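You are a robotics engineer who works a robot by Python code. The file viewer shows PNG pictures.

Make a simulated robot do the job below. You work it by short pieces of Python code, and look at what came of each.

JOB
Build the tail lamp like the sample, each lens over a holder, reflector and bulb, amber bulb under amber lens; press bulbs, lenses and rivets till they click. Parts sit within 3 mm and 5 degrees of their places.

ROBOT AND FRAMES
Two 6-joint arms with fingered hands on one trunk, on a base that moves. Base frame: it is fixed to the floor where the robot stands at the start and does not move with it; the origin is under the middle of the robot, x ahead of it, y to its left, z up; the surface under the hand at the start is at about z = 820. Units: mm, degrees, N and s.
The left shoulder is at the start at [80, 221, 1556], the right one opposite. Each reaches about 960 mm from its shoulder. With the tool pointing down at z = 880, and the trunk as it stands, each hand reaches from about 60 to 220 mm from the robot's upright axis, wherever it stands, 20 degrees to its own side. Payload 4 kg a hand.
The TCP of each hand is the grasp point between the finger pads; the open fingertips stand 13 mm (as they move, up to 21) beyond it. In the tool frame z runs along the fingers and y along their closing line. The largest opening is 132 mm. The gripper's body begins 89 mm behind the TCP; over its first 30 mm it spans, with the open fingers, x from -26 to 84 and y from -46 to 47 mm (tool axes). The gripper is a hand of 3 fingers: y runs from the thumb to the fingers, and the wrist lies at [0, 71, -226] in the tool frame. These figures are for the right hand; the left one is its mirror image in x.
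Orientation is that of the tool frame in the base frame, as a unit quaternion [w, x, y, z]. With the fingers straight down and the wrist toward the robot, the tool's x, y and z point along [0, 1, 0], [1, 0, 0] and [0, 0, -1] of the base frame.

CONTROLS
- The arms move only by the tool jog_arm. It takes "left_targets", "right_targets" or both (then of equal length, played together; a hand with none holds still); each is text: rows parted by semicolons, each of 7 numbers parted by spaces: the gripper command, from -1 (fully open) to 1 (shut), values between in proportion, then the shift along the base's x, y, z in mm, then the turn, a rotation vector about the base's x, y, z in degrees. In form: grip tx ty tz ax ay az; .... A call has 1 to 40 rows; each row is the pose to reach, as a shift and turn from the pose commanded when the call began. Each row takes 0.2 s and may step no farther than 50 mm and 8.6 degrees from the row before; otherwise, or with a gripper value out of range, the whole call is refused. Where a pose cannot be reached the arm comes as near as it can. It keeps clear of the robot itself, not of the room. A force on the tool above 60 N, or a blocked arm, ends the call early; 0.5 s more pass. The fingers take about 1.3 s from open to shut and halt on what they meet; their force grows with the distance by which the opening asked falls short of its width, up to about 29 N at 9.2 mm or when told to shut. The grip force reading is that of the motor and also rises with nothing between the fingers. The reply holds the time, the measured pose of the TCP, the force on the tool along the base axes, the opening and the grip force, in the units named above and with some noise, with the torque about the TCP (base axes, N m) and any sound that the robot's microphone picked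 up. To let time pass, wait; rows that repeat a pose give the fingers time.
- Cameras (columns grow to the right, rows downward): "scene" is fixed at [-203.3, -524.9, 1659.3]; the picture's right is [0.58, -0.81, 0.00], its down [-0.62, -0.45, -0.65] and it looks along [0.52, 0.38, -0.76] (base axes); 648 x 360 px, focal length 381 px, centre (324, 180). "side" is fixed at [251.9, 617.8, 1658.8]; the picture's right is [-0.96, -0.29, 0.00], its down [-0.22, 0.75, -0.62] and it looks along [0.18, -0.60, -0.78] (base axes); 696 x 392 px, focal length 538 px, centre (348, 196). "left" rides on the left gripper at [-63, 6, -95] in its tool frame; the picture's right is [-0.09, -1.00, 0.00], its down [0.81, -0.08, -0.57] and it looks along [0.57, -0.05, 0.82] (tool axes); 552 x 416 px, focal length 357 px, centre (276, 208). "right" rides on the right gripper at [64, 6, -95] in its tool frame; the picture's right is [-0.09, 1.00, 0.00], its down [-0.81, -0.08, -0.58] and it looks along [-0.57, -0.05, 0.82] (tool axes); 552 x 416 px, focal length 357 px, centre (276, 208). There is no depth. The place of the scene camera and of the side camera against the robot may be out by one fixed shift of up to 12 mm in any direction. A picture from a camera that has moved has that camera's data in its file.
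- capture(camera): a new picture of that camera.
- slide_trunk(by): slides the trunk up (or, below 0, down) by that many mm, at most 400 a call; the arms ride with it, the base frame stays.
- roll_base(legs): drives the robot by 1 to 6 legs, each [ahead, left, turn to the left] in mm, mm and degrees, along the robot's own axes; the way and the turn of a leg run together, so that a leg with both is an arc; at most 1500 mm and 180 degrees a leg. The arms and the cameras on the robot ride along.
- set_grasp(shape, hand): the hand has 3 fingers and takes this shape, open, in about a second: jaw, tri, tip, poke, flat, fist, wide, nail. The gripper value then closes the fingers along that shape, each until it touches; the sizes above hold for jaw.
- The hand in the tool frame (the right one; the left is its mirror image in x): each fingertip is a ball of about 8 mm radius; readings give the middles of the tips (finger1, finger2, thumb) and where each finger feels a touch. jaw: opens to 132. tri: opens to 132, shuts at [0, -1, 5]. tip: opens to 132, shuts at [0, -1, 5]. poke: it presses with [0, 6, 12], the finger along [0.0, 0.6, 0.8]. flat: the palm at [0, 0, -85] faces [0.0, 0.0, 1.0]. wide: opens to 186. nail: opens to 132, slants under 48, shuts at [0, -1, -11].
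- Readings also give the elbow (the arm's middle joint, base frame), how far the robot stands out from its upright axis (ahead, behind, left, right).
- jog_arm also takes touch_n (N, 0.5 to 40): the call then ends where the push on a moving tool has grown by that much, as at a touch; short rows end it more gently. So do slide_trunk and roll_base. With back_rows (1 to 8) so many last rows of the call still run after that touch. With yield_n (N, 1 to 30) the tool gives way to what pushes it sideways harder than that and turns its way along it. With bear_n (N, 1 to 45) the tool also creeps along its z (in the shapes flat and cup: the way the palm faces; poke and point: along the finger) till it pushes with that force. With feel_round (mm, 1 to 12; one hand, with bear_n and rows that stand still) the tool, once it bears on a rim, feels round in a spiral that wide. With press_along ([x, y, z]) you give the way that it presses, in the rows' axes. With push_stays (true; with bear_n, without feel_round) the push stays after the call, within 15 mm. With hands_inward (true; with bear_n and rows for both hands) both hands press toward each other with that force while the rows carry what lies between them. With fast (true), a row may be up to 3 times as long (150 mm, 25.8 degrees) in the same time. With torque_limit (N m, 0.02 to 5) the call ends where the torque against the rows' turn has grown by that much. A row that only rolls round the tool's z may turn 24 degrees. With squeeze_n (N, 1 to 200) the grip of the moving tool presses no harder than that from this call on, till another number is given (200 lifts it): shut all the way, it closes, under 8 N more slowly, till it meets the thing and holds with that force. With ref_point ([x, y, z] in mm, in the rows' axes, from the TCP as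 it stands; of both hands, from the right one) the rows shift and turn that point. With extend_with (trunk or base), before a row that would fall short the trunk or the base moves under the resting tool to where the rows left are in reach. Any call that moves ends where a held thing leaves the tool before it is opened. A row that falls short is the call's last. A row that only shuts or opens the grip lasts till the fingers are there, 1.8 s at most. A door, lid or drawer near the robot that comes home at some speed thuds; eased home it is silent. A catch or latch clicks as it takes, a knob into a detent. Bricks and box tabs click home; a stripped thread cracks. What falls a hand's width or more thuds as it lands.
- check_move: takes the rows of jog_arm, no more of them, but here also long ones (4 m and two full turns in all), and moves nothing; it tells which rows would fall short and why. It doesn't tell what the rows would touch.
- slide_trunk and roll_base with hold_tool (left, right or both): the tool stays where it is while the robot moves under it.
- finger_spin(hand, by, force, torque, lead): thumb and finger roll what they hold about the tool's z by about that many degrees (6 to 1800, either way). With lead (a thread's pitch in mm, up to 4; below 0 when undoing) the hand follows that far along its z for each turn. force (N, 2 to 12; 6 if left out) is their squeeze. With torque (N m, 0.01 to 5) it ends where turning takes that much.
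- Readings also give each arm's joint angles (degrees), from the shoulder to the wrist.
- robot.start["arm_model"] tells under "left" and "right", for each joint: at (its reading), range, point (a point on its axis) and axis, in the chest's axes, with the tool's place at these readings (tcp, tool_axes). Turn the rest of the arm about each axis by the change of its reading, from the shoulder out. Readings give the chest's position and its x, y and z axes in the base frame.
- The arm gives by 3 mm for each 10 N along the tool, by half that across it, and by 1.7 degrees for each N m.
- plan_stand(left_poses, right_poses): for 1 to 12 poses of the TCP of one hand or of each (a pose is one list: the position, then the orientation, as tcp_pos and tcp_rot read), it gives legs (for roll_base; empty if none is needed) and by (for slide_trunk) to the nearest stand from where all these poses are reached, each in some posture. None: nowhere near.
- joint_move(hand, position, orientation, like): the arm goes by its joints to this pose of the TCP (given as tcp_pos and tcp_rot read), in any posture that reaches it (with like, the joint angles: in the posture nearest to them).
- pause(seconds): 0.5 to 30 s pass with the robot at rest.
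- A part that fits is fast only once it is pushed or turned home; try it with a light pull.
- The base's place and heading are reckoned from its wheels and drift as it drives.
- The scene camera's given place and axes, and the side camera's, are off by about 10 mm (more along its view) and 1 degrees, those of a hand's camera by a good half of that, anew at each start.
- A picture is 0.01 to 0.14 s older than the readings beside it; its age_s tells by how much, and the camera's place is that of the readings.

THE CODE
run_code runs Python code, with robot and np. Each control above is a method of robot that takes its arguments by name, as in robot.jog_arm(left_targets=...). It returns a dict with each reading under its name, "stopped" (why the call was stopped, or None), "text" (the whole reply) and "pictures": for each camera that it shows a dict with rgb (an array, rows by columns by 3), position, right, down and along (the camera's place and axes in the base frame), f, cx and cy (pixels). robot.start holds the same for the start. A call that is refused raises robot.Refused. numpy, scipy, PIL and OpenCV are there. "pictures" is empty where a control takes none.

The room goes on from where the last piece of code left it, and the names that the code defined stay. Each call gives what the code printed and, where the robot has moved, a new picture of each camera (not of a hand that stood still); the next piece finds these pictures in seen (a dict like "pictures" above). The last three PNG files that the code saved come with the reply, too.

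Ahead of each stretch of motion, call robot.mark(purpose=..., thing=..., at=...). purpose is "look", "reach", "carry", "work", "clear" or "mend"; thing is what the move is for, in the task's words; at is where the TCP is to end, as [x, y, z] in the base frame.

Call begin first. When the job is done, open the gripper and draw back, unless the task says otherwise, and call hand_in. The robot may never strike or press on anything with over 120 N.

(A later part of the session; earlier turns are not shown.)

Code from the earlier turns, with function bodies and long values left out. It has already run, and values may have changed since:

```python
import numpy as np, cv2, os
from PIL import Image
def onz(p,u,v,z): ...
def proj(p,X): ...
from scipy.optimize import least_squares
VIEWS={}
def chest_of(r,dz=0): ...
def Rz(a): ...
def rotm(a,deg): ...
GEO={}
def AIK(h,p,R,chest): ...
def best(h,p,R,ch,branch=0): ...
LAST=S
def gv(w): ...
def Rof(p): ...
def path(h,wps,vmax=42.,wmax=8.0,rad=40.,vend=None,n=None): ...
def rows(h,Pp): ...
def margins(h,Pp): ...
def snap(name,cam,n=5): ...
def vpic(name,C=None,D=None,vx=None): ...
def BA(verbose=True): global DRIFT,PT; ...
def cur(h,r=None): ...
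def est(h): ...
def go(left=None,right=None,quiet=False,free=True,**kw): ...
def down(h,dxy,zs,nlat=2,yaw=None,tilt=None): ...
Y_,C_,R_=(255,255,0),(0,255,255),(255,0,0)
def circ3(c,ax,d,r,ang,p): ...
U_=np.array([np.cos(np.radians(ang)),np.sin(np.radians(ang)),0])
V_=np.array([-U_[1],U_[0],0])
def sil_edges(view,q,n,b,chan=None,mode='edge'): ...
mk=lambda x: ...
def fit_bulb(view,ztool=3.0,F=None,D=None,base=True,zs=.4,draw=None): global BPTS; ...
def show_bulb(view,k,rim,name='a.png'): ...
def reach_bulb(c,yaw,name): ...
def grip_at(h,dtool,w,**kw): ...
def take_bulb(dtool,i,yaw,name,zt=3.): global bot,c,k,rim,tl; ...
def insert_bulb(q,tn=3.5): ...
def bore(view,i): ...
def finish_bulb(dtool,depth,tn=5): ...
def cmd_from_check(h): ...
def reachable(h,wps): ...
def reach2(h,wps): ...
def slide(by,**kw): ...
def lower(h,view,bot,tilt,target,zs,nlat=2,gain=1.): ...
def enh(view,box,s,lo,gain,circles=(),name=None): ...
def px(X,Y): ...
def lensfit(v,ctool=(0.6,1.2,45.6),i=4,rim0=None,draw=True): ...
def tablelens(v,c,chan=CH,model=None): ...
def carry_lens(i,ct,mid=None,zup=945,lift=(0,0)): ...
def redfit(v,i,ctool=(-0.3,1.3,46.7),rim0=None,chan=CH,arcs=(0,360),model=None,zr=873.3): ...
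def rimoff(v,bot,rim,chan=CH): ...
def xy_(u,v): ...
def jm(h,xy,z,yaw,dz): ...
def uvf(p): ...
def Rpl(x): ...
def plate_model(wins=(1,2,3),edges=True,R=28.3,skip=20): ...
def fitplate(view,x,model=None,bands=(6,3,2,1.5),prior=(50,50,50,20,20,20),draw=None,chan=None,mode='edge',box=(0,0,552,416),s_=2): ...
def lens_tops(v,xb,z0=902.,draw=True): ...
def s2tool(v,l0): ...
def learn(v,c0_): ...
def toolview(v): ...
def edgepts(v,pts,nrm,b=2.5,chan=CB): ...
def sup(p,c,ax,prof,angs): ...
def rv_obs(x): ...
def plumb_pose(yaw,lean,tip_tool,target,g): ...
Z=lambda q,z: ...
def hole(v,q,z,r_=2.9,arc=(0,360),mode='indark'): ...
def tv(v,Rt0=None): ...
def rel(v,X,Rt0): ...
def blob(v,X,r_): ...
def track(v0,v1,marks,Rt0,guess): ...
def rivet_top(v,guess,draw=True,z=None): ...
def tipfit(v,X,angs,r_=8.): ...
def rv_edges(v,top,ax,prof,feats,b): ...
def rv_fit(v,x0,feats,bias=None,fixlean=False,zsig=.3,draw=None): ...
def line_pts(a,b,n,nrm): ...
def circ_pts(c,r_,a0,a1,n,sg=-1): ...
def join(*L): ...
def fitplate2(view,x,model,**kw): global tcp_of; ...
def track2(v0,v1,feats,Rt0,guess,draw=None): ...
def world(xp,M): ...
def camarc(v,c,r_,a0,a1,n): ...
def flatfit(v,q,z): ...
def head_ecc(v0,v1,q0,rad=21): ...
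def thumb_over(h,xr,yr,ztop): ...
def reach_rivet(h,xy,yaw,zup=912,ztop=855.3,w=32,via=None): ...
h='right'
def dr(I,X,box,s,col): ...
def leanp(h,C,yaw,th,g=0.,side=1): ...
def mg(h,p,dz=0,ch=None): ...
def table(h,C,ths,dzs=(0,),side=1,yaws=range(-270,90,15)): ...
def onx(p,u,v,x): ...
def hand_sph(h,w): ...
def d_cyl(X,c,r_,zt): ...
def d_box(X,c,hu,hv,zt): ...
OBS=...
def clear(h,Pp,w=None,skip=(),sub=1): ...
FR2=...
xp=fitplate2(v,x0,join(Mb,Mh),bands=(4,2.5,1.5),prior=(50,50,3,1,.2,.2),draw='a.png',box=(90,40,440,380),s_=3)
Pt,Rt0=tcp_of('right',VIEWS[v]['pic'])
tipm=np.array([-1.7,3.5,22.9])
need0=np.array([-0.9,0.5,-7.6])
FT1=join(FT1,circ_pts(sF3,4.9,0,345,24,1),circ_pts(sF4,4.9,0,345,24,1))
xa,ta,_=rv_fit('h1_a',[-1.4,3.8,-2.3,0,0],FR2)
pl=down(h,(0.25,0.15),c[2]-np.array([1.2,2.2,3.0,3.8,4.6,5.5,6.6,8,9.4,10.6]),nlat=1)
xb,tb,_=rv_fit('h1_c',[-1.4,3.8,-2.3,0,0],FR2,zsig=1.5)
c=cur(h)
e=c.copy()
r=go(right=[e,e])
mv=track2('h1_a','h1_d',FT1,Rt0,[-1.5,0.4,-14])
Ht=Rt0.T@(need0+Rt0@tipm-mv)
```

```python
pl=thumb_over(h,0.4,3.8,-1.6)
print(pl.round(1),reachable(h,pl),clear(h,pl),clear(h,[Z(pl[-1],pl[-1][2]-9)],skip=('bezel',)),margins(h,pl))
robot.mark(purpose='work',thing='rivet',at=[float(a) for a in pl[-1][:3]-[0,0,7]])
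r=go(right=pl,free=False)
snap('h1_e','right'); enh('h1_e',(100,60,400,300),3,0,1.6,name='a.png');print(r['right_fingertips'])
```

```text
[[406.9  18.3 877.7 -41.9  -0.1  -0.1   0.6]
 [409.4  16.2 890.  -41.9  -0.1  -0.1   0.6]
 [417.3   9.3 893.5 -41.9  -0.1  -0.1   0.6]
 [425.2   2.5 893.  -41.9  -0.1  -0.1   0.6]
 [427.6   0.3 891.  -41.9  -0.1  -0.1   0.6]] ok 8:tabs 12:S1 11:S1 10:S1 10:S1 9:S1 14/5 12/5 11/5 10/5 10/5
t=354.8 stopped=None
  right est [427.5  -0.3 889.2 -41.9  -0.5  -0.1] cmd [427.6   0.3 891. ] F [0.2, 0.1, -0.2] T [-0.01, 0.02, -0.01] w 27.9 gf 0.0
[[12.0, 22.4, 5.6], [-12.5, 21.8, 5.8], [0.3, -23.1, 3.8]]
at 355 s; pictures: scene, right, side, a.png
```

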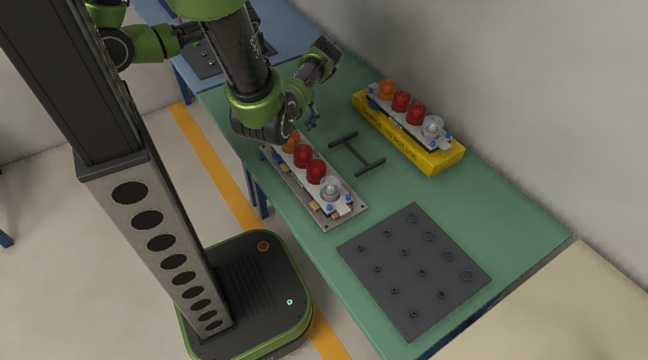

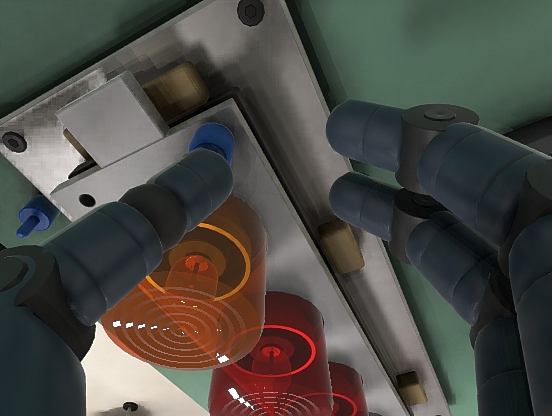

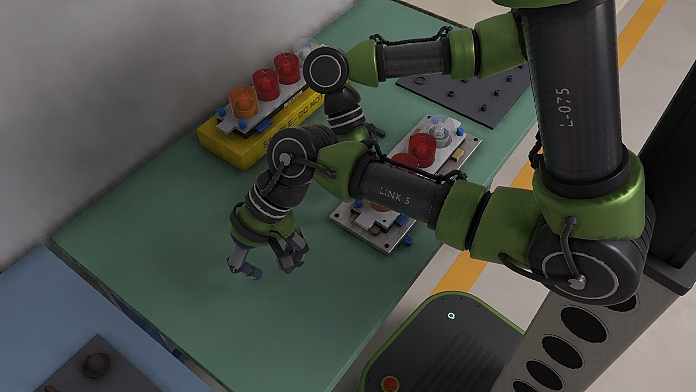

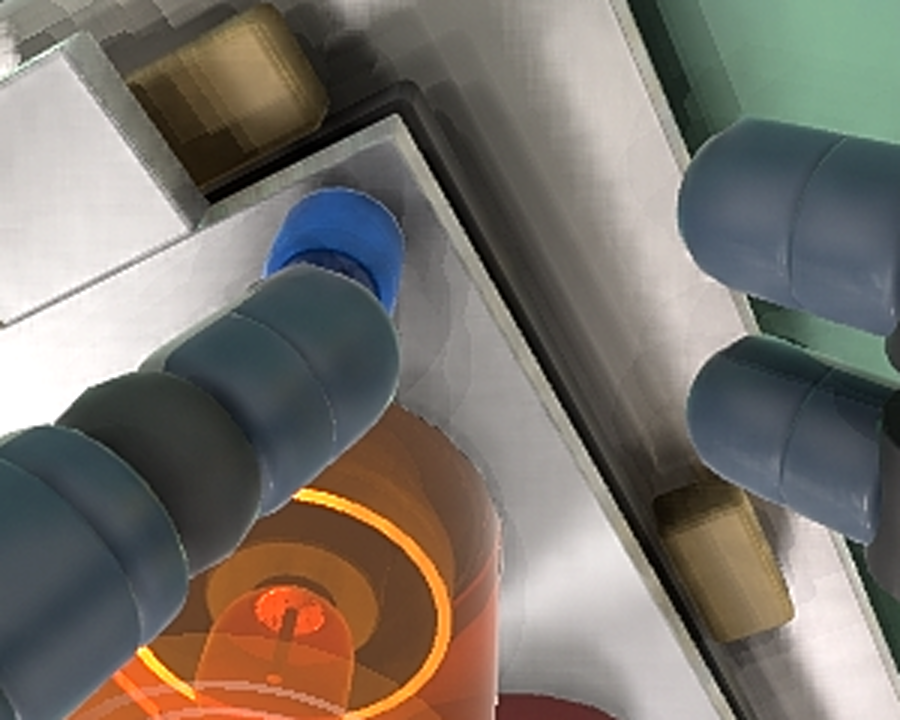

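```python
c=cur(h);d=Rof(c)@np.array([0,0.9,0])
pl=down(h,d[:2],c[2]-np.array([2,4,5.5,7,8.5,10,11.5,13]),nlat=2)
r=go(right=pl,touch_n=14)
snap('h1_f','right'); enh('h1_f',(0,0,552,416),2,0,1.3,name='a.png')
```

```text
t=357.3 stopped=stopped in row 8 (right hand): the force on the tool changed by as much as was asked; the commanded pose now lies on the row's line, as far along as the tool got
  right est [429.3   0.5 884.6 -41.7  -0.1   0.2] cmd [429.3   0.5 884.6] F [-0.1, -1.8, 4.7] T [0.1, 0.05, 0.06] w 27.1 gf 0.0
   > right_touch: [-, -, [0.5, -25.4, 15.0]]
   > heard: snap
   > stopped in row 8 (right hand): the force on the tool changed by as much as was asked; the commanded pose now lies on the row's line, as far along as the tool got
at 357 s; pictures: scene, right, side, a.png
```

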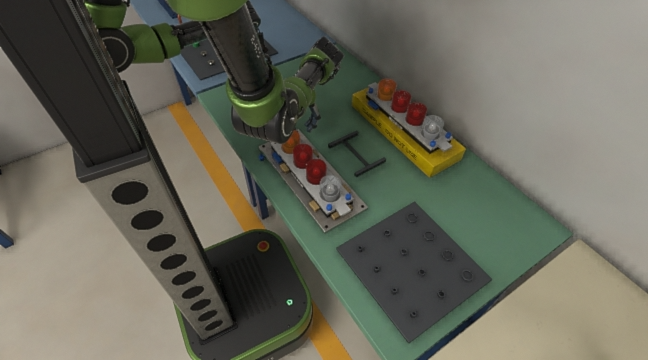

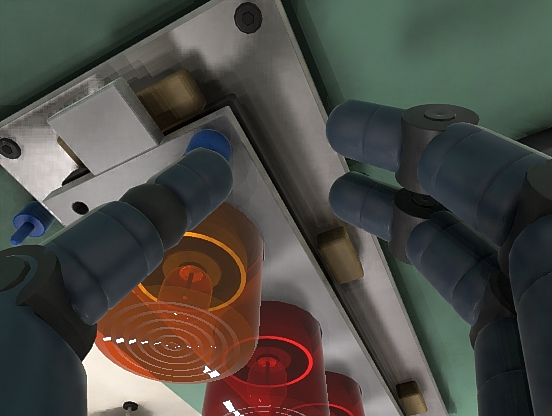

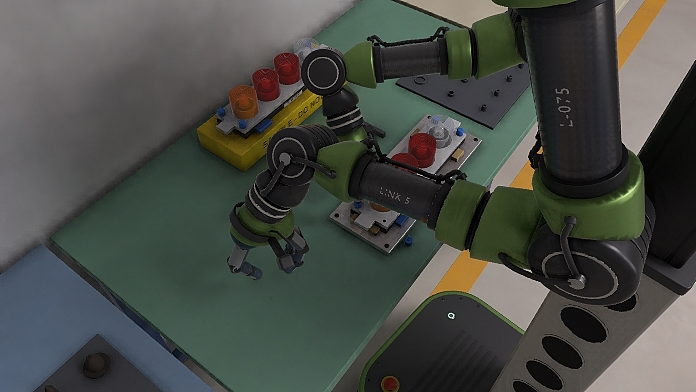

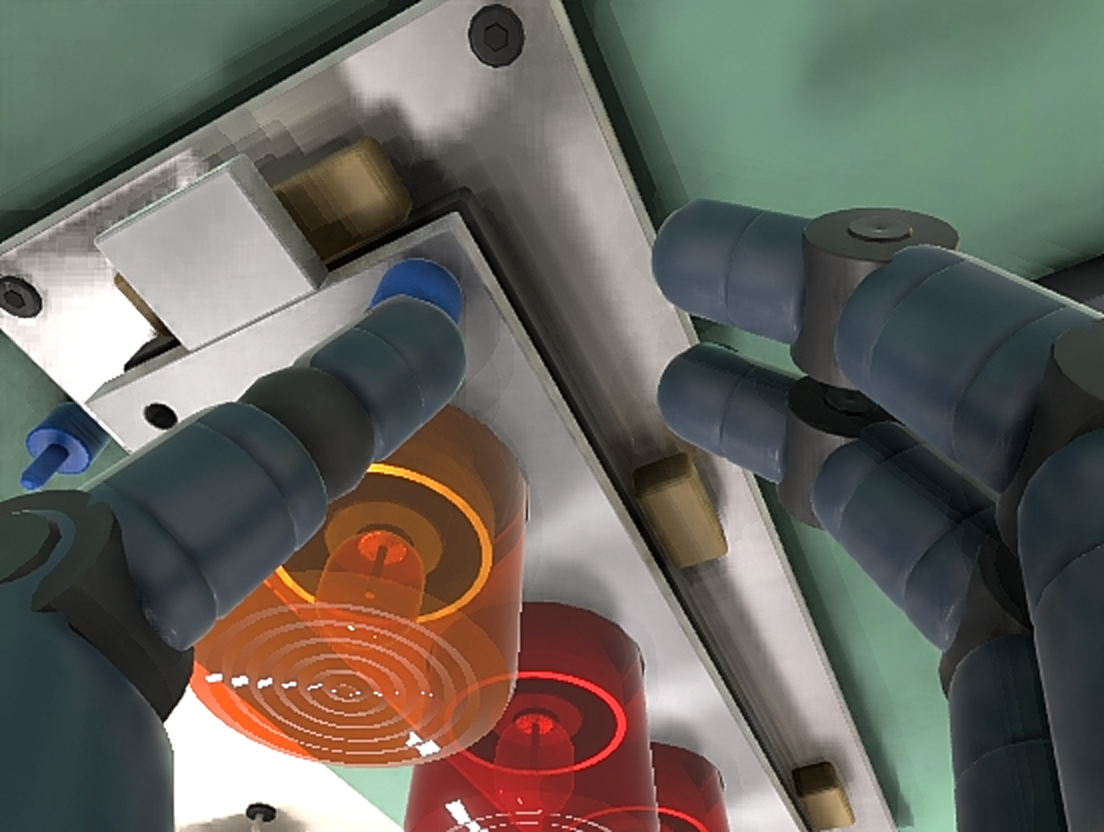

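```python
for vv,q,qt in (('h1_f',(29,226),(13,242)),('h1_e',(34,219),(21,235))):
    p=vpic(vv);X=onz(p,*q,835.2);T=onz(p,*qt,847.3);print(vv,X.round(1),uvf(X),T.round(1),uvf(T))
p=vpic('h1_f');print('F4',uvf(onz(p,8.5,148,833.6)),uvf(PT['F4']),'H2',uvf(onz(p,80,208,855.5)),uvf(PT['H2']))
print('plate edge',uvf(onz(p,10,172,832.5)),uvf(onz(p,38,200,832.5)))
enh('h1_f',(0,160,110,270),8,0,1.4,name='a.png')
best_=[]
for k,vw in VIEWS.items():
    if vw['cam'] in('left','right') and vw['st']['clock']>200:
        p=vpic(k)
        for b in ('b1','b2','b3','b4'):
            X=np.r_[PT[b][:2],839.5];d=(X-p['position'])@p['along'];q=proj(p,X)
            if d>0 and 15<q[0]<537 and 15<q[1]<400: best_.append((round(d),k,b,q.round()))
print(sorted(best_,key=lambda a:a[0])[:14])
```

```text
h1_f [304.9  52.4 835.2] [264.2 160.9 835.2] [304.6  52.8 847.3] [263.8 161.1 847.3]
h1_e [304.3  51.7 835.2] [263.9 160.  835.2] [304.3  51.2 847.3] [264.1 159.6 847.3]
F4 [288.  195.  833.6] [288.3 195.1 833.8] H2 [313.3 165.4 855.5] [316.1 165.6 848.4]
plate edge [277.8 186.2 832.5] [277.4 169.6 832.5]
[(110, 'r1_c', 'b1', array([483.,  23.])), (144, 'r1_c', 'b2', array([508., 180.])), (178, 'r1_c', 'b3', array([524., 277.])), (183, 'r1_R', 'b3', array([76., 83.])), (183, 'r4_0', 'b3', array([76., 82.])), (211, 'r1_c', 'b4', array([534., 343.])), (213, 'r1_R', 'b2', array([ 41., 171.])), (213, 'r4_0', 'b2', array([ 41., 170.])), (244, 'l4_d', 'b1', array([328., 369.])), (245, 'l4_e', 'b1', array([330., 368.])), (250, 'l4_b', 'b1', array([327., 358.])), (250, 'l4_c', 'b1', array([327., 358.])), (275, 'l4_a', 'b1', array([324., 320.])), (295, 'l3_b', 'b1', array([312., 398.]))]
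at 357 s; pictures: a.png
```

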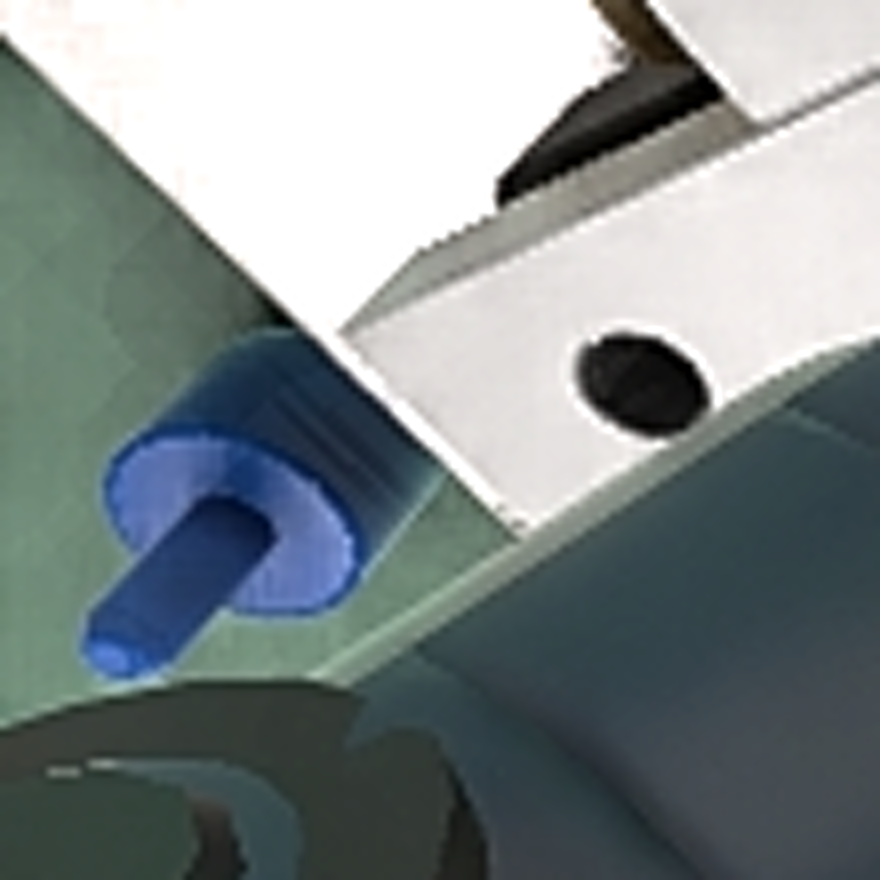

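```python
I1=enh('r1_c',(432,0,552,90),7,0,2.0);I2=enh('r4_0',(30,40,150,130),7,0,2.0)
Image.fromarray(np.vstack([I1,I2])).save('a.png')
enh('r4_0',(0,0,552,416),2,0,1.6,name='b.png')
```

```text
at 357 s; pictures: a.png, b.png
```

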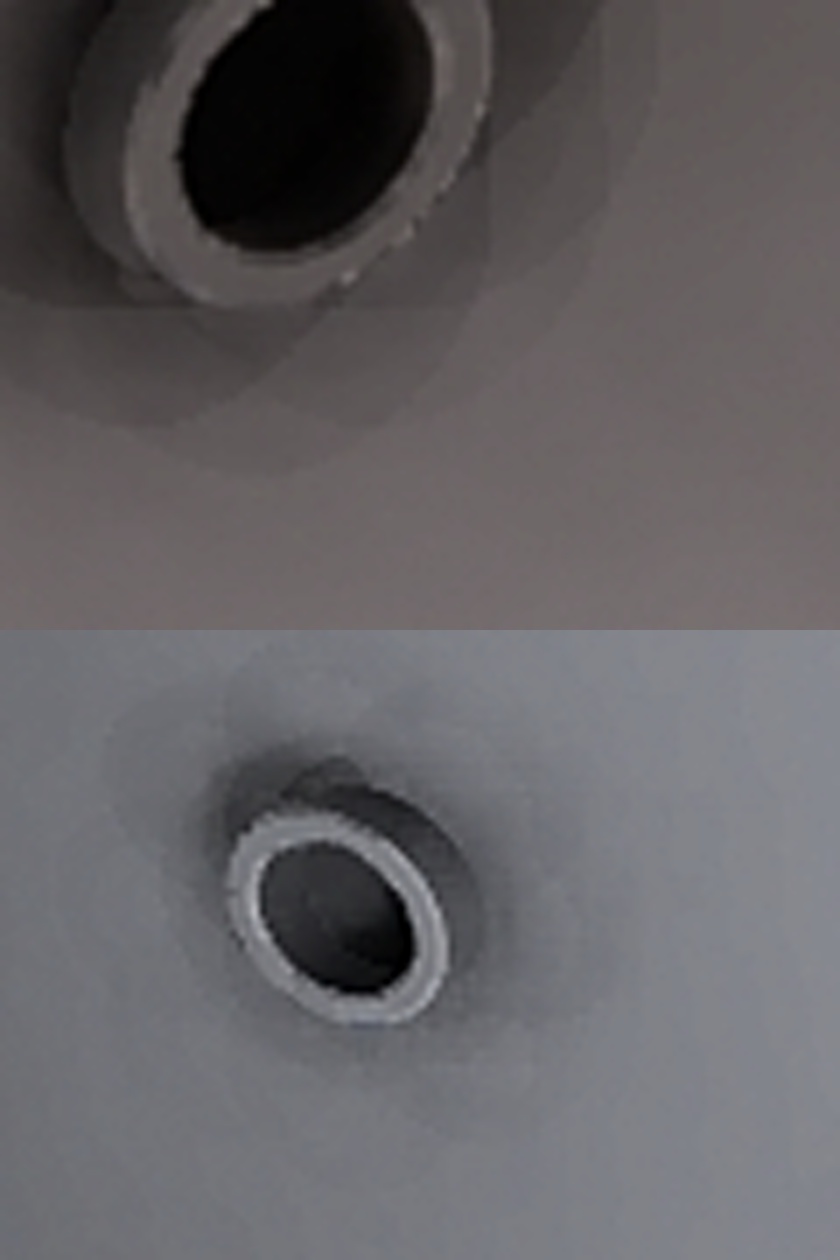

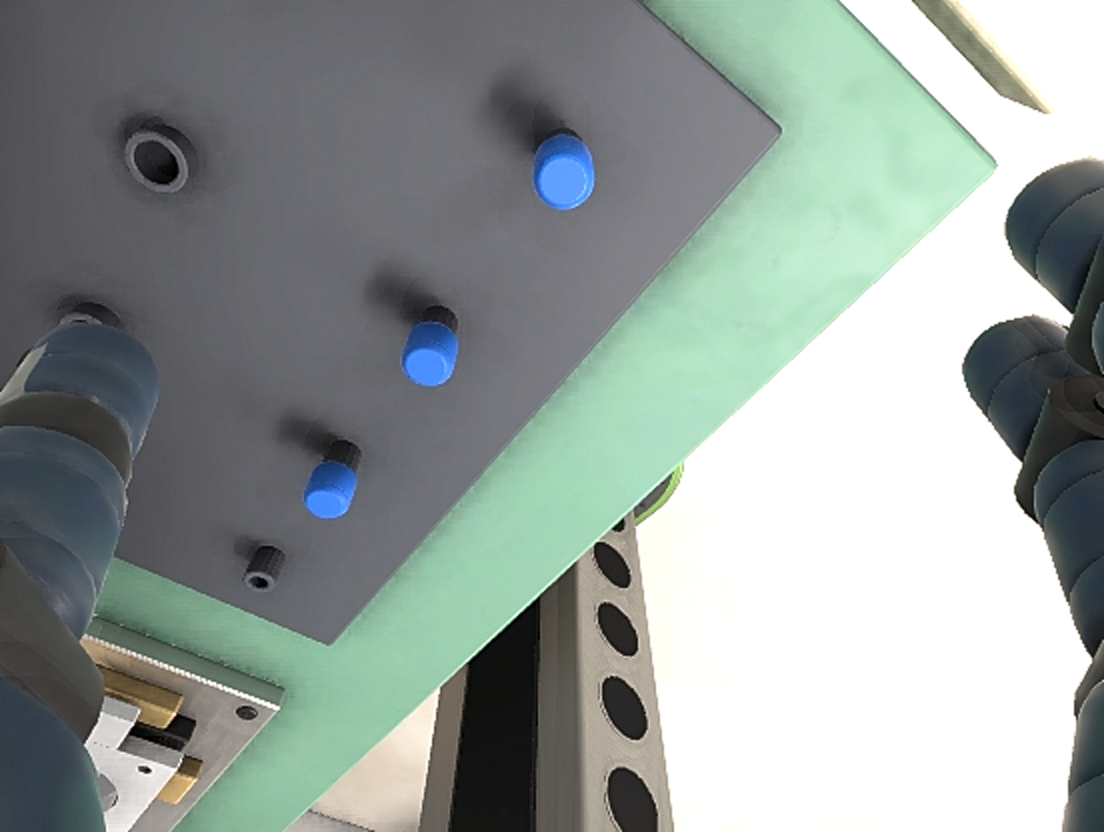

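```python
def postfit(v,q0,zt0=836,draw=None,box=None):
    p=vpic(v);c=onz(p,*q0,zt0);x=np.r_[c[:2],zt0,5.9,8.4]
    def pts(x):
        out=[]
        for z,r_,arc in ((x[2],x[3],(0,360)),(x[2],x[4],(0,360)),(827.4,x[4],(-55,55))):
            ang=np.arange(arc[0],arc[1],6.);X,o=circ3(np.r_[x[:2],z],np.array([0,0,1.]),0,r_,ang,p);X2,_=circ3(np.r_[x[:2],z],np.array([0,0,1.]),0,r_+.2,ang,p);X3,_=circ3(np.r_[x[:2],z],np.array([0,0,1.]),0,r_,ang+.5,p)
            q=proj(p,X);t=proj(p,X3)-q;n=np.stack([t[:,1],-t[:,0]],1);n/=np.linalg.norm(n,axis=1)[:,None];n*=np.sign(((proj(p,X2)-q)*n).sum(1))[:,None];out.append((q,n))
        return np.vstack([a for a,b in out]),np.vstack([b for a,b in out])
    for b in (2.5,2,1.5,1.5):
        q,n=pts(x);E,ok=sil_edges(v,q,n,b);ok&=(q[:,1]>3)
        s=least_squares(lambda x:((pts(x)[0]-E)*n).sum(1)[ok],x,loss='cauchy',f_scale=.4);x=s.x
    print(v,x.round(2),'err %.2f'%np.median(np.abs(s.fun)))
    I=enh(v,box,9,0,2.0)
    for a in pts(x)[0]: cv2.circle(I,(int((a[0]-box[0])*9),int((a[1]-box[1])*9)),1,R_,-1)
    return x,I
xa,I1=postfit('r4_0',(78.5,81),834,box=(45,50,115,110))
xb,I2=postfit('r1_c',(476,15.5),834,box=(436,0,506,60))
Image.fromarray(np.hstack([I1,I2])).save('a.png')
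```

```text
r4_0 [ 241.79 -494.03  834.54    5.64    7.93] err 0.10
r1_c [ 288.34 -375.58  834.35    5.56    8.03] err 0.11
at 357 s; pictures: a.png
```

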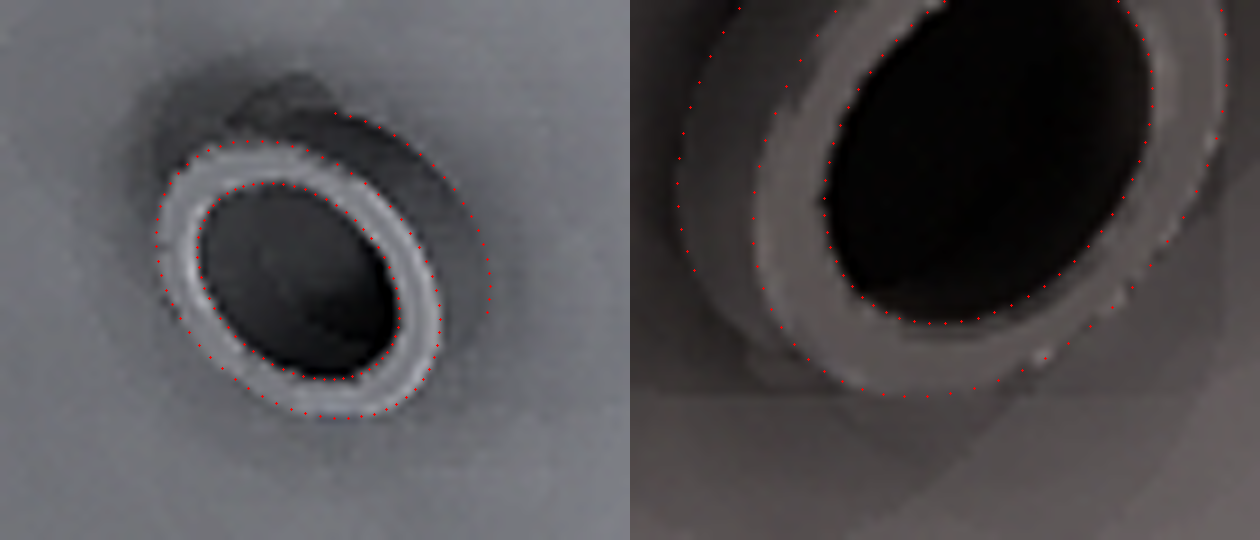

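```python
def leanR(h,yaw,th,side=1):
    sx=side*(1 if h=='left' else -1);phi=np.radians(yaw+sx*113.)
    return np.array([yaw,-th*np.sin(phi),th*np.cos(phi)])
ch0=chest_of(LAST)
for hh,yaws in (('right',range(-170,-40,10)),('left',range(-60,70,10))):
    table(hh,[*xy_(310,245),831],(0,25,55),(0,-60),yaws=yaws)
    table(hh,[354.5,38,870],(40,60,80,90),(0,-60),yaws=yaws)
```

```text
right [378. 114. 831.] side 1
dz   0 th   0   33  29  12   .  12  29  44  46  47  48  44  38  33
dz   0 th  25   27  26  24  14   2  b1  13  31  33  36  38  41  44
dz   0 th  55    .   .   .   .  14  13   8   0  b3   9  23  29  36
dz -60 th   0   33  24   8   .   8  24  37  46  47  42  36  30  24
dz -60 th  25   27  26  17   7  b2   1  16  31  33  36  38  41  44
dz -60 th  55    .   .  18  16  10   2  b3  b3   9  18  23  29  36
              -170-160-150-140-130-120-110-100 -90 -80 -70 -60 -50
right [354.  38. 870.] side 1
dz   0 th  40   27  24  17  10   2  b4   3  18  29  34  39  45  45
dz   0 th  60    .  21  19  16  11   6   0  b3  b3   9  26  36  41
dz   0 th  80    .   .   .   .   .   7   6   5   6   8  15   2  32
dz   0 th  90    .   .   .   .   .   .   .   3   3   6  12   3  11
dz -60 th  40   23  17  10   2  b4  b3  10  23  29  34  39  39  39
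dz -60 th  60   21  17  12   6   1  b3  b2   1  10  19  26  36  36
dz -60 th  80    .   .  14  13   8   3   0  b1  b1  b2   1  20  37
dz -60 th  90    .   .   .   .   9   6   4   3   3   6  12  10  21
              -170-160-150-140-130-120-110-100 -90 -80 -70 -60 -50
left [378. 114. 831.] side 1
dz   0 th   0    1   1   1   2   3   5   8  11  14  18  23  28  34
dz   0 th  25    5   6   7   9  11  15  19  24  30  30  28  26  26
dz   0 th  55    3   4   5   7   9  11  14  16  18  13   .   .   .
dz -60 th   0    .   .   .   .   .   .   .   2   6  10  15  21  27
dz -60 th  25    .   .   .   .   3   6  11  16  23  25  23  22  21
dz -60 th  55    .   .   .   .   .   2   5   8  11  11   .   .   .
               -60 -50 -40 -30 -20 -10   0  10  20  30  40  50  60
left [354.  38. 870.] side 1
dz   0 th  40    0   3   7  12  18  25  30  27  26  25  26  23   0
dz   0 th  60    .   2   5   9  14  20  27  26  23   7   4   4   6
dz   0 th  80    .   1   3   5   8  11  12  10   .   .   .   .   .
dz   0 th  90    4   3   4   5   7   9   9   6   .   .   .   .   .
dz -60 th  40    .   .   .   4  10  18  26  23  21  21  22  24   7
dz -60 th  60    .   .   .   1   7  13  21  20  17  b3  b1   1   3
dz -60 th  80    .   .   .   .   0   3   5   2   .   .   .   .   .
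dz -60 th  90    .   .   .   .   .   .   1   .   .   .   .   .   .
               -60 -50 -40 -30 -20 -10   0  10  20  30  40  50  60
at 357 s; pictures: none, as the robot has not moved
```

```python
def jt(h,C,yaw,th,dz=0,ch=None):
    ch=ch0 if ch is None else ch
    p=leanp(h,C,yaw,th);o=AIK(h,p[:3],Rof(p),(ch[0]+[0,0,dz],ch[1]))
    return ' | '.join('%s m%.0f/%d'%(np.delete(q,2).round(0).astype(int).tolist(),m,j) for q,m,j in o)
print(LAST['right_joint angles'])
print('fallen',jt('right',[304.5,52,831],-129,0))
for yaw in (-110,-90,-70,-50):
    for th in (0,25,55): print('lay',yaw,th,jt('right',[*xy_(310,245),831],yaw,th))
    for th in (40,60,80,90): print('H2 ',yaw,th,jt('right',[354.5,38,870],yaw,th))
```

```text
[-43.2, 10.3, 0.0, 71.5, 33.8, -103.8, 58.9]
fallen [-65, -16, 90, 15, -37, 157] m15/6 | [-65, -16, 90, -165, 37, -23] m-1/4
lay -110 0 [-62, 1, 75, 32, -46, 128] m44/6 | [-62, 1, 75, -148, 46, -52] m16/4
lay -110 25 [-78, 0, 74, -12, -39, 159] m13/6 | [-78, 0, 74, 168, 39, -21] m-4/4
lay -110 55 [-94, 10, 50, -61, -48, -164] m8/6 | [-94, 10, 50, 119, 48, 17] m13/0
H2  -110 40 [-83, -11, 88, -32, -46, 169] m3/6 | [-83, -11, 88, 148, 46, -11] m16/4
H2  -110 60 [-95, -6, 73, -60, -55, -172] m0/6 | [-95, -6, 73, 120, 55, 8] m12/0
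H2  -110 80 [-101, 6, 45, -80, -66, -157] m6/0 | [-101, 6, 45, 100, 66, 23] m6/0
H2  -110 90 
lay -90 0 [-60, 4, 71, 40, -58, 105] m47/0 | [-60, 4, 71, -140, 58, -75] m24/4
lay -90 25 [-74, -3, 78, 11, -39, 122] m33/0 | [-74, -3, 78, -169, 39, -58] m-5/4
lay -90 55 [-92, -1, 64, -58, -32, 178] m-6/6 | [-92, -1, 64, 122, 32, -2] m15/0
H2  -90 40 [-78, -17, 93, -12, -35, 134] m29/0 | [-78, -17, 93, 168, 35, -46] m-4/4
H2  -90 60 [-92, -15, 81, -59, -36, 175] m-3/6 | [-92, -15, 81, 121, 36, -5] m15/0
H2  -90 80 [-101, -7, 60, -91, -51, -160] m6/0 | [-101, -7, 60, 89, 51, 20] m6/0
H2  -90 90 [-104, 0, 42, -102, -60, -150] m3/0 | [-104, 0, 42, 78, 60, 30] m3/0
lay -70 0 [-59, 8, 66, 42, -71, 88] m44/5 | [-59, 8, 66, -138, 71, -92] m26/4
lay -70 25 [-69, -4, 79, 29, -47, 88] m38/0 | [-69, -4, 79, -151, 47, -92] m13/4
lay -70 55 [-84, -9, 71, -28, -14, 132] m23/0 | [-84, -9, 71, 152, 14, -48] m12/4
H2  -70 40 [-68, -21, 96, 22, -37, 84] m39/0 | [-68, -21, 96, -158, 37, -96] m6/4
H2  -70 60 [-81, -23, 87, -31, -13, 131] m26/0 | [-81, -23, 87, 149, 13, -49] m15/4
H2  -70 80 [-92, -17, 68, -118, -29, -149] m15/0 | [-92, -17, 68, 62, 29, 31] m15/0
H2  -70 90 [-95, -12, 53, -130, -43, -140] m12/0 | [-95, -12, 53, 50, 43, 40] m12/0
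lay -50 0 [-59, 12, 60, 40, -82, 72] m33/5 | [-59, 12, 60, -140, 82, -108] m24/4
lay -50 25 [-63, -3, 78, 37, -61, 63] m44/0 | [-63, -3, 78, -143, 61, -117] m21/4
lay -50 55 [-71, -12, 74, 53, -23, 33] m36/0 | [-71, -12, 74, -127, 23, -147] m25/6
H2  -50 40 [-55, -21, 96, 41, -54, 46] m45/1 | [-55, -21, 96, -139, 54, -134] m25/4
H2  -50 60 [-59, -25, 88, 62, -30, 14] m41/1 | [-59, -25, 88, -118, 30, -166] m6/6
H2  -50 80 [-64, -22, 71, 132, -26, -64] m32/4 | [-64, -22, 71, -49, 26, 116] m43/0
H2  -50 90 [-66, -17, 57, 153, -38, -90] m11/4 | [-66, -17, 57, -27, 38, 90] m41/0
at 357 s; pictures: none, as the robot has not moved
```

```python
L='left';FALL=np.array([304.6,52.8])
OBS['H1']=lambda X:d_cyl(X,PT['H1'],7.5,870)
for yaw in (-10,0,10,15,20):
    for th in (70,80,88):
        p=leanp(L,[354.5,39,856.5+11.5],yaw,th,gv(12))
        print('H2',yaw,th,jt(L,[354.5,39,868],yaw,th).split('|')[0],clear(L,p),clear(L,p,skip=('bezel','tabs')),clear(L,p,24))
for u_,v_ in ((280,245),(270,250)):
  for yaw in (-10,0,10):
    for th in (0,55):
        C=[*xy_(u_,v_),831.5 if th==0 else 833.5];p=leanp(L,C,yaw,th,gv(22))
        print('lay',u_,v_,yaw,th,jt(L,C,yaw,th).split('|')[0],clear(L,p),clear(L,p,skip=('table',)))
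for yaw in (-136,-126):
    p=leanp(L,[*FALL,831.8],yaw,0,gv(21));print('fall',yaw,jt(L,[*FALL,831.8],yaw,0).split('|')[0],clear(L,p,skip=('table',)))
```

```text
H2 -10 70 [40, -29, 82, 40, -100, -57] m15/5  2:bezel 5:S1 3:bezel
H2 -10 80 [49, -24, 71, 40, -104, -71] m11/5  3:bezel 9:brass 2:bezel
H2 -10 88 [53, -19, 60, 40, -106, -81] m9/5  3:bezel 7:brass 2:bezel
H2 0 70 [46, -33, 84, 43, -96, -56] m19/5  2:bezel 7:S1 0:bezel
H2 0 80 [59, -28, 73, 39, -103, -73] m12/5  3:bezel 9:brass 1:bezel
H2 0 88 [66, -23, 62, 37, -105, -83] m10/5  3:bezel 7:brass 2:bezel
H2 10 70 [55, -37, 85, 44, -93, -58] m22/5  2:bezel 9:S1 0:bezel
H2 10 80 [81, -32, 74, 29, -105, -81] m10/5  3:bezel 9:brass 1:bezel
H2 10 88 [92, -27, 63, 21, -108, -94] m7/5  2:bezel 7:brass 1:bezel
H2 15 70 [65, -39, 85, 40, -94, -62] m21/5  2:bezel 9:S1 0:bezel
H2 15 80 [110, -33, 74, 5, -108, -97] m-3/0  3:bezel 9:brass 1:bezel
H2 15 88 [122, -28, 64, -4, -110, -109] m-15/0  2:bezel 7:brass 1:bezel
H2 20 70 [180, -40, 85, -50, -86, -133] m-73/0  2:bezel 7:S1 0:bezel
H2 20 80 [165, -33, 74, -41, -98, -129] m-58/0  3:bezel 8:S1 1:bezel
H2 20 88 [164, -28, 64, -40, -101, -130] m-57/0  2:bezel 6:brass 0:bezel
lay 280 245 -10 0 [-11, -24, 96, 19, -108, 29] m7/5  0:table 18:plate
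lay 280 245 -10 55 [62, -27, 85, 14, -106, -65] m9/5  -1:table 23:plate
lay 280 245 0 0 [-8, -25, 97, 23, -106, 35] m9/5  0:table 22:plate
lay 280 245 0 55 [72, -30, 86, 14, -104, -65] m11/5  -1:table 19:plate
lay 280 245 10 0 [-5, -26, 98, 26, -102, 41] m13/5  0:table 19:plate
lay 280 245 10 55 [85, -33, 87, 12, -103, -68] m12/5  -1:table 15:plate
lay 270 250 -10 0 [-10, -25, 97, 18, -108, 28] m7/5  0:table 23:plate
lay 270 250 -10 55 [67, -27, 85, 10, -107, -69] m8/5  -1:table 33:plate
lay 270 250 0 0 [-7, -26, 98, 22, -105, 34] m10/5  0:table 28:plate
lay 270 250 0 55 [78, -30, 86, 9, -105, -70] m10/5  -1:table 28:plate
lay 270 250 10 0 [-4, -27, 98, 26, -102, 40] m13/5  0:table 28:plate
lay 270 250 10 55 [92, -32, 87, 6, -104, -74] m11/5  -1:table 25:plate
fall -136 [-66, -20, 94, -26, -104, -41] m11/5  2:plate
fall -126 [-64, -19, 93, -22, -108, -35] m7/5  5:plate
at 357 s; pictures: none, as the robot has not moved
```

```python
def rtest(h,seq):
    t=robot.check_move(**{h+'_targets':rows(h,seq)})['text'].split('\n')[0];return 'ok' if t.startswith('every') else t[t.find('short:')+7:][:330]
g=gv(20)
pre=[leanp(L,[*FALL,935],-130,0,g),leanp(L,[*FALL,832],-130,0,g),leanp(L,[*xy_(270,220),845],-70,20,g)]
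for yaw in (-20,-10,0,10):
    print(yaw,'lay0',rtest(L,pre+[leanp(L,[*xy_(280,245),832],yaw,0,g)]))
    print(yaw,'lay55',rtest(L,pre+[leanp(L,[*xy_(280,245),834],yaw,55,g)]))
    print(yaw,'H2',rtest(L,pre+[leanp(L,[*xy_(280,245),832],yaw,0,g),leanp(L,[354.5,39,868],yaw,84,g)]))
```

```text
-20 lay0 row 1, 2 (row 1: joint 5 at its end (1 is at the shoulder); short by 39.0 mm and 2.0 degrees; another posture of the arm reaches the last pose; with extend_with the robot looks for a place from which the rows are in reach)
-20 lay55 row 1, 2, 4 (row 1: joint 5 at its end (1 is at the shoulder); short by 39.0 mm and 2.0 degrees; another posture of the arm reaches the last pose; with extend_with the robot looks for a place from which the rows are in reach)
-20 H2 row 1, 2, 5 (row 1: joint 5 at its end (1 is at the shoulder); short by 39.0 mm and 2.0 degrees; another posture of the arm reaches the last pose; with extend_with the robot looks for a place from which the rows are in reach)
-10 lay0 row 1, 2 (row 1: joint 5 at its end (1 is at the shoulder); short by 39.0 mm and 2.0 degrees; another posture of the arm reaches the last pose; with extend_with the robot looks for a place from which the rows are in reach)
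-10 lay55 row 1, 2, 4 (row 1: joint 5 at its end (1 is at the shoulder); short by 39.0 mm and 2.0 degrees; another posture of the arm reaches the last pose; with extend_with the robot looks for a place from which the rows are in reach)
-10 H2 row 1, 2, 5 (row 1: joint 5 at its end (1 is at the shoulder); short by 39.0 mm and 2.0 degrees; another posture of the arm reaches the last pose; with extend_with the robot looks for a place from which the rows are in reach)
0 lay0 row 1, 2 (row 1: joint 5 at its end (1 is at the shoulder); short by 39.0 mm and 2.0 degrees; another posture of the arm reaches the last pose; with extend_with the robot looks for a place from which the rows are in reach)
0 lay55 row 1, 2, 4 (row 1: joint 5 at its end (1 is at the shoulder); short by 39.0 mm and 2.0 degrees; another posture of the arm reaches the last pose; with extend_with the robot looks for a place from which the rows are in reach)
0 H2 row 1, 2, 5 (row 1: joint 5 at its end (1 is at the shoulder); short by 39.0 mm and 2.0 degrees; another posture of the arm reaches the last pose; with extend_with the robot looks for a place from which the rows are in reach)
10 lay0 row 1, 2 (row 1: joint 5 at its end (1 is at the shoulder); short by 39.0 mm and 2.0 degrees; another posture of the arm reaches the last pose; with extend_with the robot looks for a place from which the rows are in reach)
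10 lay55 row 1, 2, 4 (row 1: joint 5 at its end (1 is at the shoulder); short by 39.0 mm and 2.0 degrees; another posture of the arm reaches the last pose; with extend_with the robot looks for a place from which the rows are in reach)
10 H2 row 1, 2, 5 (row 1: joint 5 at its end (1 is at the shoulder); short by 39.0 mm and 2.0 degrees; another posture of the arm reaches the last pose; with extend_with the robot looks for a place from which the rows are in reach)
at 357 s; pictures: scene, side
```

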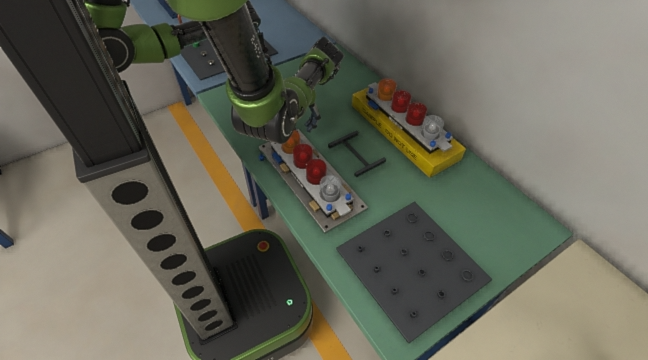

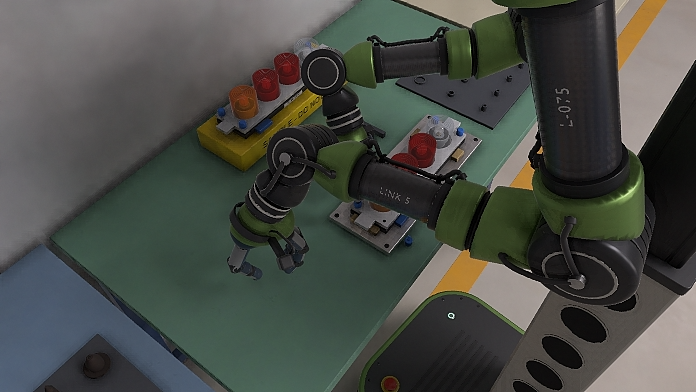

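```python
pre=[leanp(L,[*xy_(300,260),860],-140,0,g),leanp(L,[*FALL,832],-136,0,g),leanp(L,[*xy_(270,220),840],-70,25,g)]
print(margins(L,pre),rtest(L,pre))
for yaw in (-20,0):
    print(yaw,'lay0',rtest(L,pre+[leanp(L,[*xy_(280,245),832],yaw,0,g)]))
    print(yaw,'lay55',rtest(L,pre+[leanp(L,[*xy_(280,245),834],yaw,55,g)]))
    print(yaw,'H2',rtest(L,pre+[leanp(L,[*xy_(280,245),832],yaw,0,g),leanp(L,[354.5,39,868],yaw,84,g)]))
```

```text
25/5 11/5 5/5 ok
-20 lay0 ok
-20 lay55 row 4 (row 4: the arm would meet the robot's body; short by 16.0 mm and 31.0 degrees; another posture of the arm reaches the last pose; with extend_with the robot looks for a place from which the rows are in reach)
-20 H2 row 5 (row 5: the arm would meet the robot's body; short by 45.0 mm and 51.0 degrees; another posture of the arm reaches the last pose; with extend_with the robot looks for a place from which the rows are in reach)
0 lay0 ok
0 lay55 row 4 (row 4: the arm would meet the robot's body; short by 18.0 mm and 48.0 degrees; another posture of the arm reaches the last pose; with extend_with the robot looks for a place from which the rows are in reach)
0 H2 row 5 (row 5: the arm would meet the robot's body; short by 49.0 mm and 62.0 degrees; another posture of the arm reaches the last pose; with extend_with the robot looks for a place from which the rows are in reach)
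at 357 s; pictures: scene, side
```

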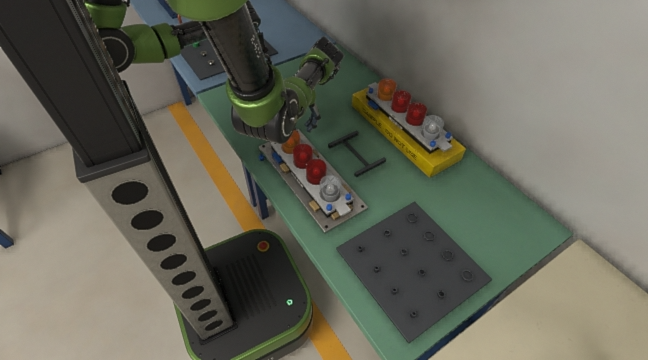

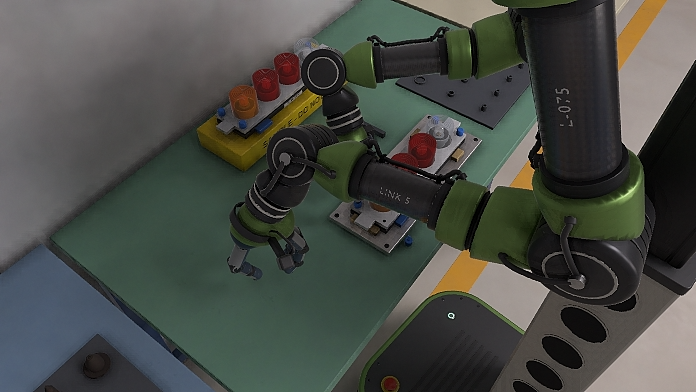

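```python
def chest_after(dh,du=0,dv=0,dz=0):
    cp,cR=ch0;return cp+du*U_+dv*V_+[0,0,dz],Rz(dh)@cR
def elbow_c(h,q):
    g_=GEO[h];d=q-g_['at'];sh,el=g_['pt'][1],g_['pt'][3]
    return sh+rotm(g_['ax'][0],d[0])@rotm(g_['ax'][1],d[1])@(el-sh)
def score(h,p,ch):
    q,m,j=best(h,p[:3],Rof(p),ch)
    if q is None: return -99,0,None
    e=elbow_c(h,q);return m,abs(e[1])+max(0,e[0]+60)*1.5,q
for p in (leanp(L,[450,230,935],-145,0),): print('ref elbow',elbow_c(L,best(L,np.array([450,230,940.]),Rof(np.r_[0,0,0,-145,0,0]),ch0)[0]).round(),elbow_c(L,best(L,np.array([450,230,940.]),Rof(np.r_[0,0,0,-160,0,0]),ch0)[0]).round(),elbow_c(L,best(L,np.array([520,260,940.]),Rof(np.r_[0,0,0,-145,0,0]),ch0)[0]).round())
LAY=xy_(280,245)
for dh,du,dv in ((0,0,0),(15,0,0),(25,0,0),(35,0,0),(45,0,0),(0,0,100),(0,0,150),(0,0,200),(15,0,80),(20,0,60),(10,0,130),(-10,0,220)):
    ch=chest_after(dh,du,dv)
    for yaw in (0,15,25):
        K=[leanp(L,[*FALL,832],-130,0),leanp(L,[*FALL,860],-130,0),leanp(L,[*LAY,834],yaw,55),leanp(L,[*LAY,832],yaw,0),leanp(L,[354.5,39,880],yaw,84),leanp(L,[354.5,39,868],yaw,84),leanp(L,[354.5,39,888],yaw+10,15)]
        S=[score(L,p,ch) for p in K]
        turn=min(max(score(L,np.r_[xy_(270,225),845,y,-t*np.sin(np.radians(a)),t*np.cos(np.radians(a)),0],ch)[0] for t,a in ((0,0),(20,150),(20,y+113))) for y in range(-120,0,15))
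        print((dh,du,dv),yaw,'m',[int(s[0]) for s in S],'elb',[int(s[1]) for s in S[2:]],'turn %.0f'%turn)
```

```text
ref elbow [-124.  187. -318.] [-129.  163. -311.] [ -55.  162. -349.]
(0, 0, 0) 0 m [8, 4, 10, 9, 8, 10, 23] elb [207, 260, 206, 222, 269] turn 11
(0, 0, 0) 15 m [8, 4, 12, 14, -10, -10, 34] elb [262, 235, 393, 395, 279] turn 11
(0, 0, 0) 25 m [8, 4, -9, 17, -56, -56, 33] elb [380, 222, 705, 687, 289] turn 11
(15, 0, 0) 0 m [11, 7, 18, 7, 26, 27, 20] elb [176, 360, 229, 247, 358] turn 15
(15, 0, 0) 15 m [11, 7, 27, 12, 36, 37, 30] elb [128, 343, 228, 227, 351] turn 15
(15, 0, 0) 25 m [11, 7, 29, 16, 4, 3, 37] elb [120, 330, 431, 431, 350] turn 15
(25, 0, 0) 0 m [14, 10, 22, 6, 30, 31, 17] elb [239, 405, 300, 316, 398] turn 15
(25, 0, 0) 15 m [14, 10, 33, 11, 40, 42, 27] elb [201, 393, 281, 293, 391] turn 15
(25, 0, 0) 25 m [14, 10, 33, 15, 38, 39, 34] elb [217, 384, 368, 373, 390] turn 15
(35, 0, 0) 0 m [18, 14, 23, 5, 31, 32, 15] elb [312, 431, 363, 376, 421] turn 15
(35, 0, 0) 15 m [18, 14, 35, 10, 45, 46, 24] elb [263, 425, 338, 347, 416] turn 15
(35, 0, 0) 25 m [18, 14, 38, 14, 42, 43, 31] elb [255, 420, 376, 380, 414] turn 15
(45, 0, 0) 0 m [21, 17, 23, 4, 31, 32, 13] elb [374, 440, 411, 422, 428] turn 15
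(45, 0, 0) 15 m [21, 17, 35, 9, 48, 49, 22] elb [331, 440, 380, 388, 426] turn 15
(45, 0, 0) 25 m [21, 17, 43, 13, 46, 48, 28] elb [318, 438, 394, 398, 425] turn 15
(0, 0, 100) 0 m [4, 0, 28, 18, 36, 38, 33] elb [206, 364, 344, 350, 381] turn 5
(0, 0, 100) 15 m [4, 0, 25, 26, 15, 15, 41] elb [552, 347, 566, 556, 384] turn 5
(0, 0, 100) 25 m [4, 0, 1, 32, 4, 4, 41] elb [690, 335, 572, 558, 391] turn 5
(0, 0, 150) 0 m [4, 0, 31, 22, 21, 19, 37] elb [351, 400, 440, 439, 411] turn 4
(0, 0, 150) 15 m [4, 0, 21, 31, 18, 18, 46] elb [560, 389, 522, 512, 413] turn 4
(0, 0, 150) 25 m [4, 0, -3, 37, 10, 10, 45] elb [607, 382, 513, 500, 418] turn 4
(0, 0, 200) 0 m [6, 1, 36, 25, 8, 6, 39] elb [446, 422, 457, 454, 424] turn 3
(0, 0, 200) 15 m [6, 1, 24, 34, 20, 20, 49] elb [538, 415, 482, 472, 425] turn 3
(0, 0, 200) 25 m [6, 1, -1, 41, 13, 13, 49] elb [554, 411, 460, 447, 427] turn 3
(15, 0, 80) 0 m [8, 4, 35, 13, 42, 43, 27] elb [246, 406, 332, 341, 410] turn 9
(15, 0, 80) 15 m [8, 4, 31, 20, 10, 8, 38] elb [315, 395, 463, 460, 410] turn 9
(15, 0, 80) 25 m [8, 4, 30, 26, 19, 19, 45] elb [438, 386, 532, 522, 413] turn 9
(20, 0, 60) 0 m [10, 6, 35, 11, 43, 45, 24] elb [236, 411, 323, 334, 412] turn 11
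(20, 0, 60) 15 m [10, 6, 32, 17, 38, 35, 34] elb [278, 401, 414, 415, 411] turn 11
(20, 0, 60) 25 m [10, 6, 30, 22, -4, -5, 41] elb [340, 393, 508, 501, 412] turn 11
(10, 0, 130) 0 m [6, 2, 34, 18, 43, 44, 32] elb [311, 415, 407, 409, 420] turn 6
(10, 0, 130) 15 m [6, 2, 32, 26, 0, 0, 43] elb [461, 407, 502, 494, 421] turn 6
(10, 0, 130) 25 m [6, 2, 25, 32, 13, 13, 47] elb [555, 400, 515, 503, 424] turn 6
(-10, 0, 220) 0 m [4, 0, 35, 29, -6, -7, 42] elb [490, 411, 471, 465, 418] turn 2
(-10, 0, 220) 15 m [4, 0, -1, 38, 18, 18, 49] elb [558, 402, 480, 469, 420] turn 2
(-10, 0, 220) 25 m [4, 0, -3, 45, 13, 13, 49] elb [556, 398, 451, 438, 422] turn 2
at 357 s; pictures: none, as the robot has not moved
```

```python
ps=snap('sc2','scene',3);pS=vpic('sc2');pd=snap('sd2','side',3);pD=vpic('sd2')
B=np.array([94.5,68.3])
for nm,q in (('leg foot',(265,218)),('leg2',(190,103))):
    X=onz(pS,*q,0);print(nm,X.round(),np.linalg.norm(X[:2]-B).round())
for z in (200,300):
    print(z,[np.linalg.norm(onz(pS,*q,z)[:2]-B).round() for q in ((265,232),(300,262),(312,305),(295,340),(180,320),(186,262))])
for q in ((325,392),(50,240),(570,72)): X=onz(pD,*q,822);print('table',X.round(),uvf(X))
c0=cur('right')
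for tgt,yw,tl in (((125,-390),-130,(0,0)),((125,-390),-110,(-12,-4)),((150,-400),-100,(-18,-8))):
    W=[[c0[0]+5,c0[1]-3,925,c0[3],0,0,c0[6]],[400,-120,945,-70,tl[0]*.3,tl[1]*.3,c0[6]],[*tgt,950,yw,*tl,gv(40)]]
    pl=path('right',W,rad=[18,60]);print(len(pl),margins('right',pl),'|',clear('right',pl),reachable('right',pl))
```

```text
leg foot [514. 342.   0.] 502.0
leg2 [ 930. 1358.    0.] 1536.0
200 [np.float64(300.0), np.float64(265.0), np.float64(277.0), np.float64(272.0), np.float64(245.0), np.float64(297.0)]
300 [np.float64(245.0), np.float64(246.0), np.float64(287.0), np.float64(296.0), np.float64(230.0), np.float64(239.0)]
table [374. 357. 822.] [216.3 469.4 822. ]
table [956. 221. 822.] [807.4 557.  822. ]
table [  19. -546.  822.] [ 218.6 -500.9  822. ]
16 9/5 5/5 5/5 6/5 6/5 7/5 7/5 6/5 5/5 3/5 1/5 -1/5 -4/5 -5/5 -6/5 -6/5 | 13:S1 18:S1 20:S1 35:S2 30:S2 37:S2 31:S3 32:S4 32:S4 33:S4 58:S4 88:tabs 97:r1 100:r1 105:r2 104:r2 row 13, 14, 15, 16 (row 13: joint 5 at its end (1 is at the shoulder); short by 41.0 mm and 6.0
16 9/5 5/5 6/5 7/5 7/5 8/5 8/5 8/5 7/5 6/5 5/5 3/5 0/5 -2/5 -3/5 -3/5 | 13:S1 18:S1 20:S1 34:S1 29:S2 34:S3 28:S3 28:S4 28:S4 31:S4 59:S4 87:tabs 94:r1 98:r1 104:r2 104:r2 row 12, 13, 14, 15, 16 (row 12: the arm would meet the robot's body; short by 28.0 mm and 3.0 d
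16 9/5 5/5 6/5 7/5 8/5 9/5 9/5 9/5 9/5 8/5 8/5 6/5 5/5 4/5 3/5 3/5 | 13:S1 18:S1 19:S1 32:S1 29:S2 36:S3 27:S3 27:S4 27:S4 29:S4 54:S4 82:tabs 88:r1 90:r1 94:r2 93:r2 row 12, 13, 14, 15, 16 (row 12: the arm would meet the robot's body; short by 11.0 mm and 1.0 d
at 357 s; pictures: scene, side
```

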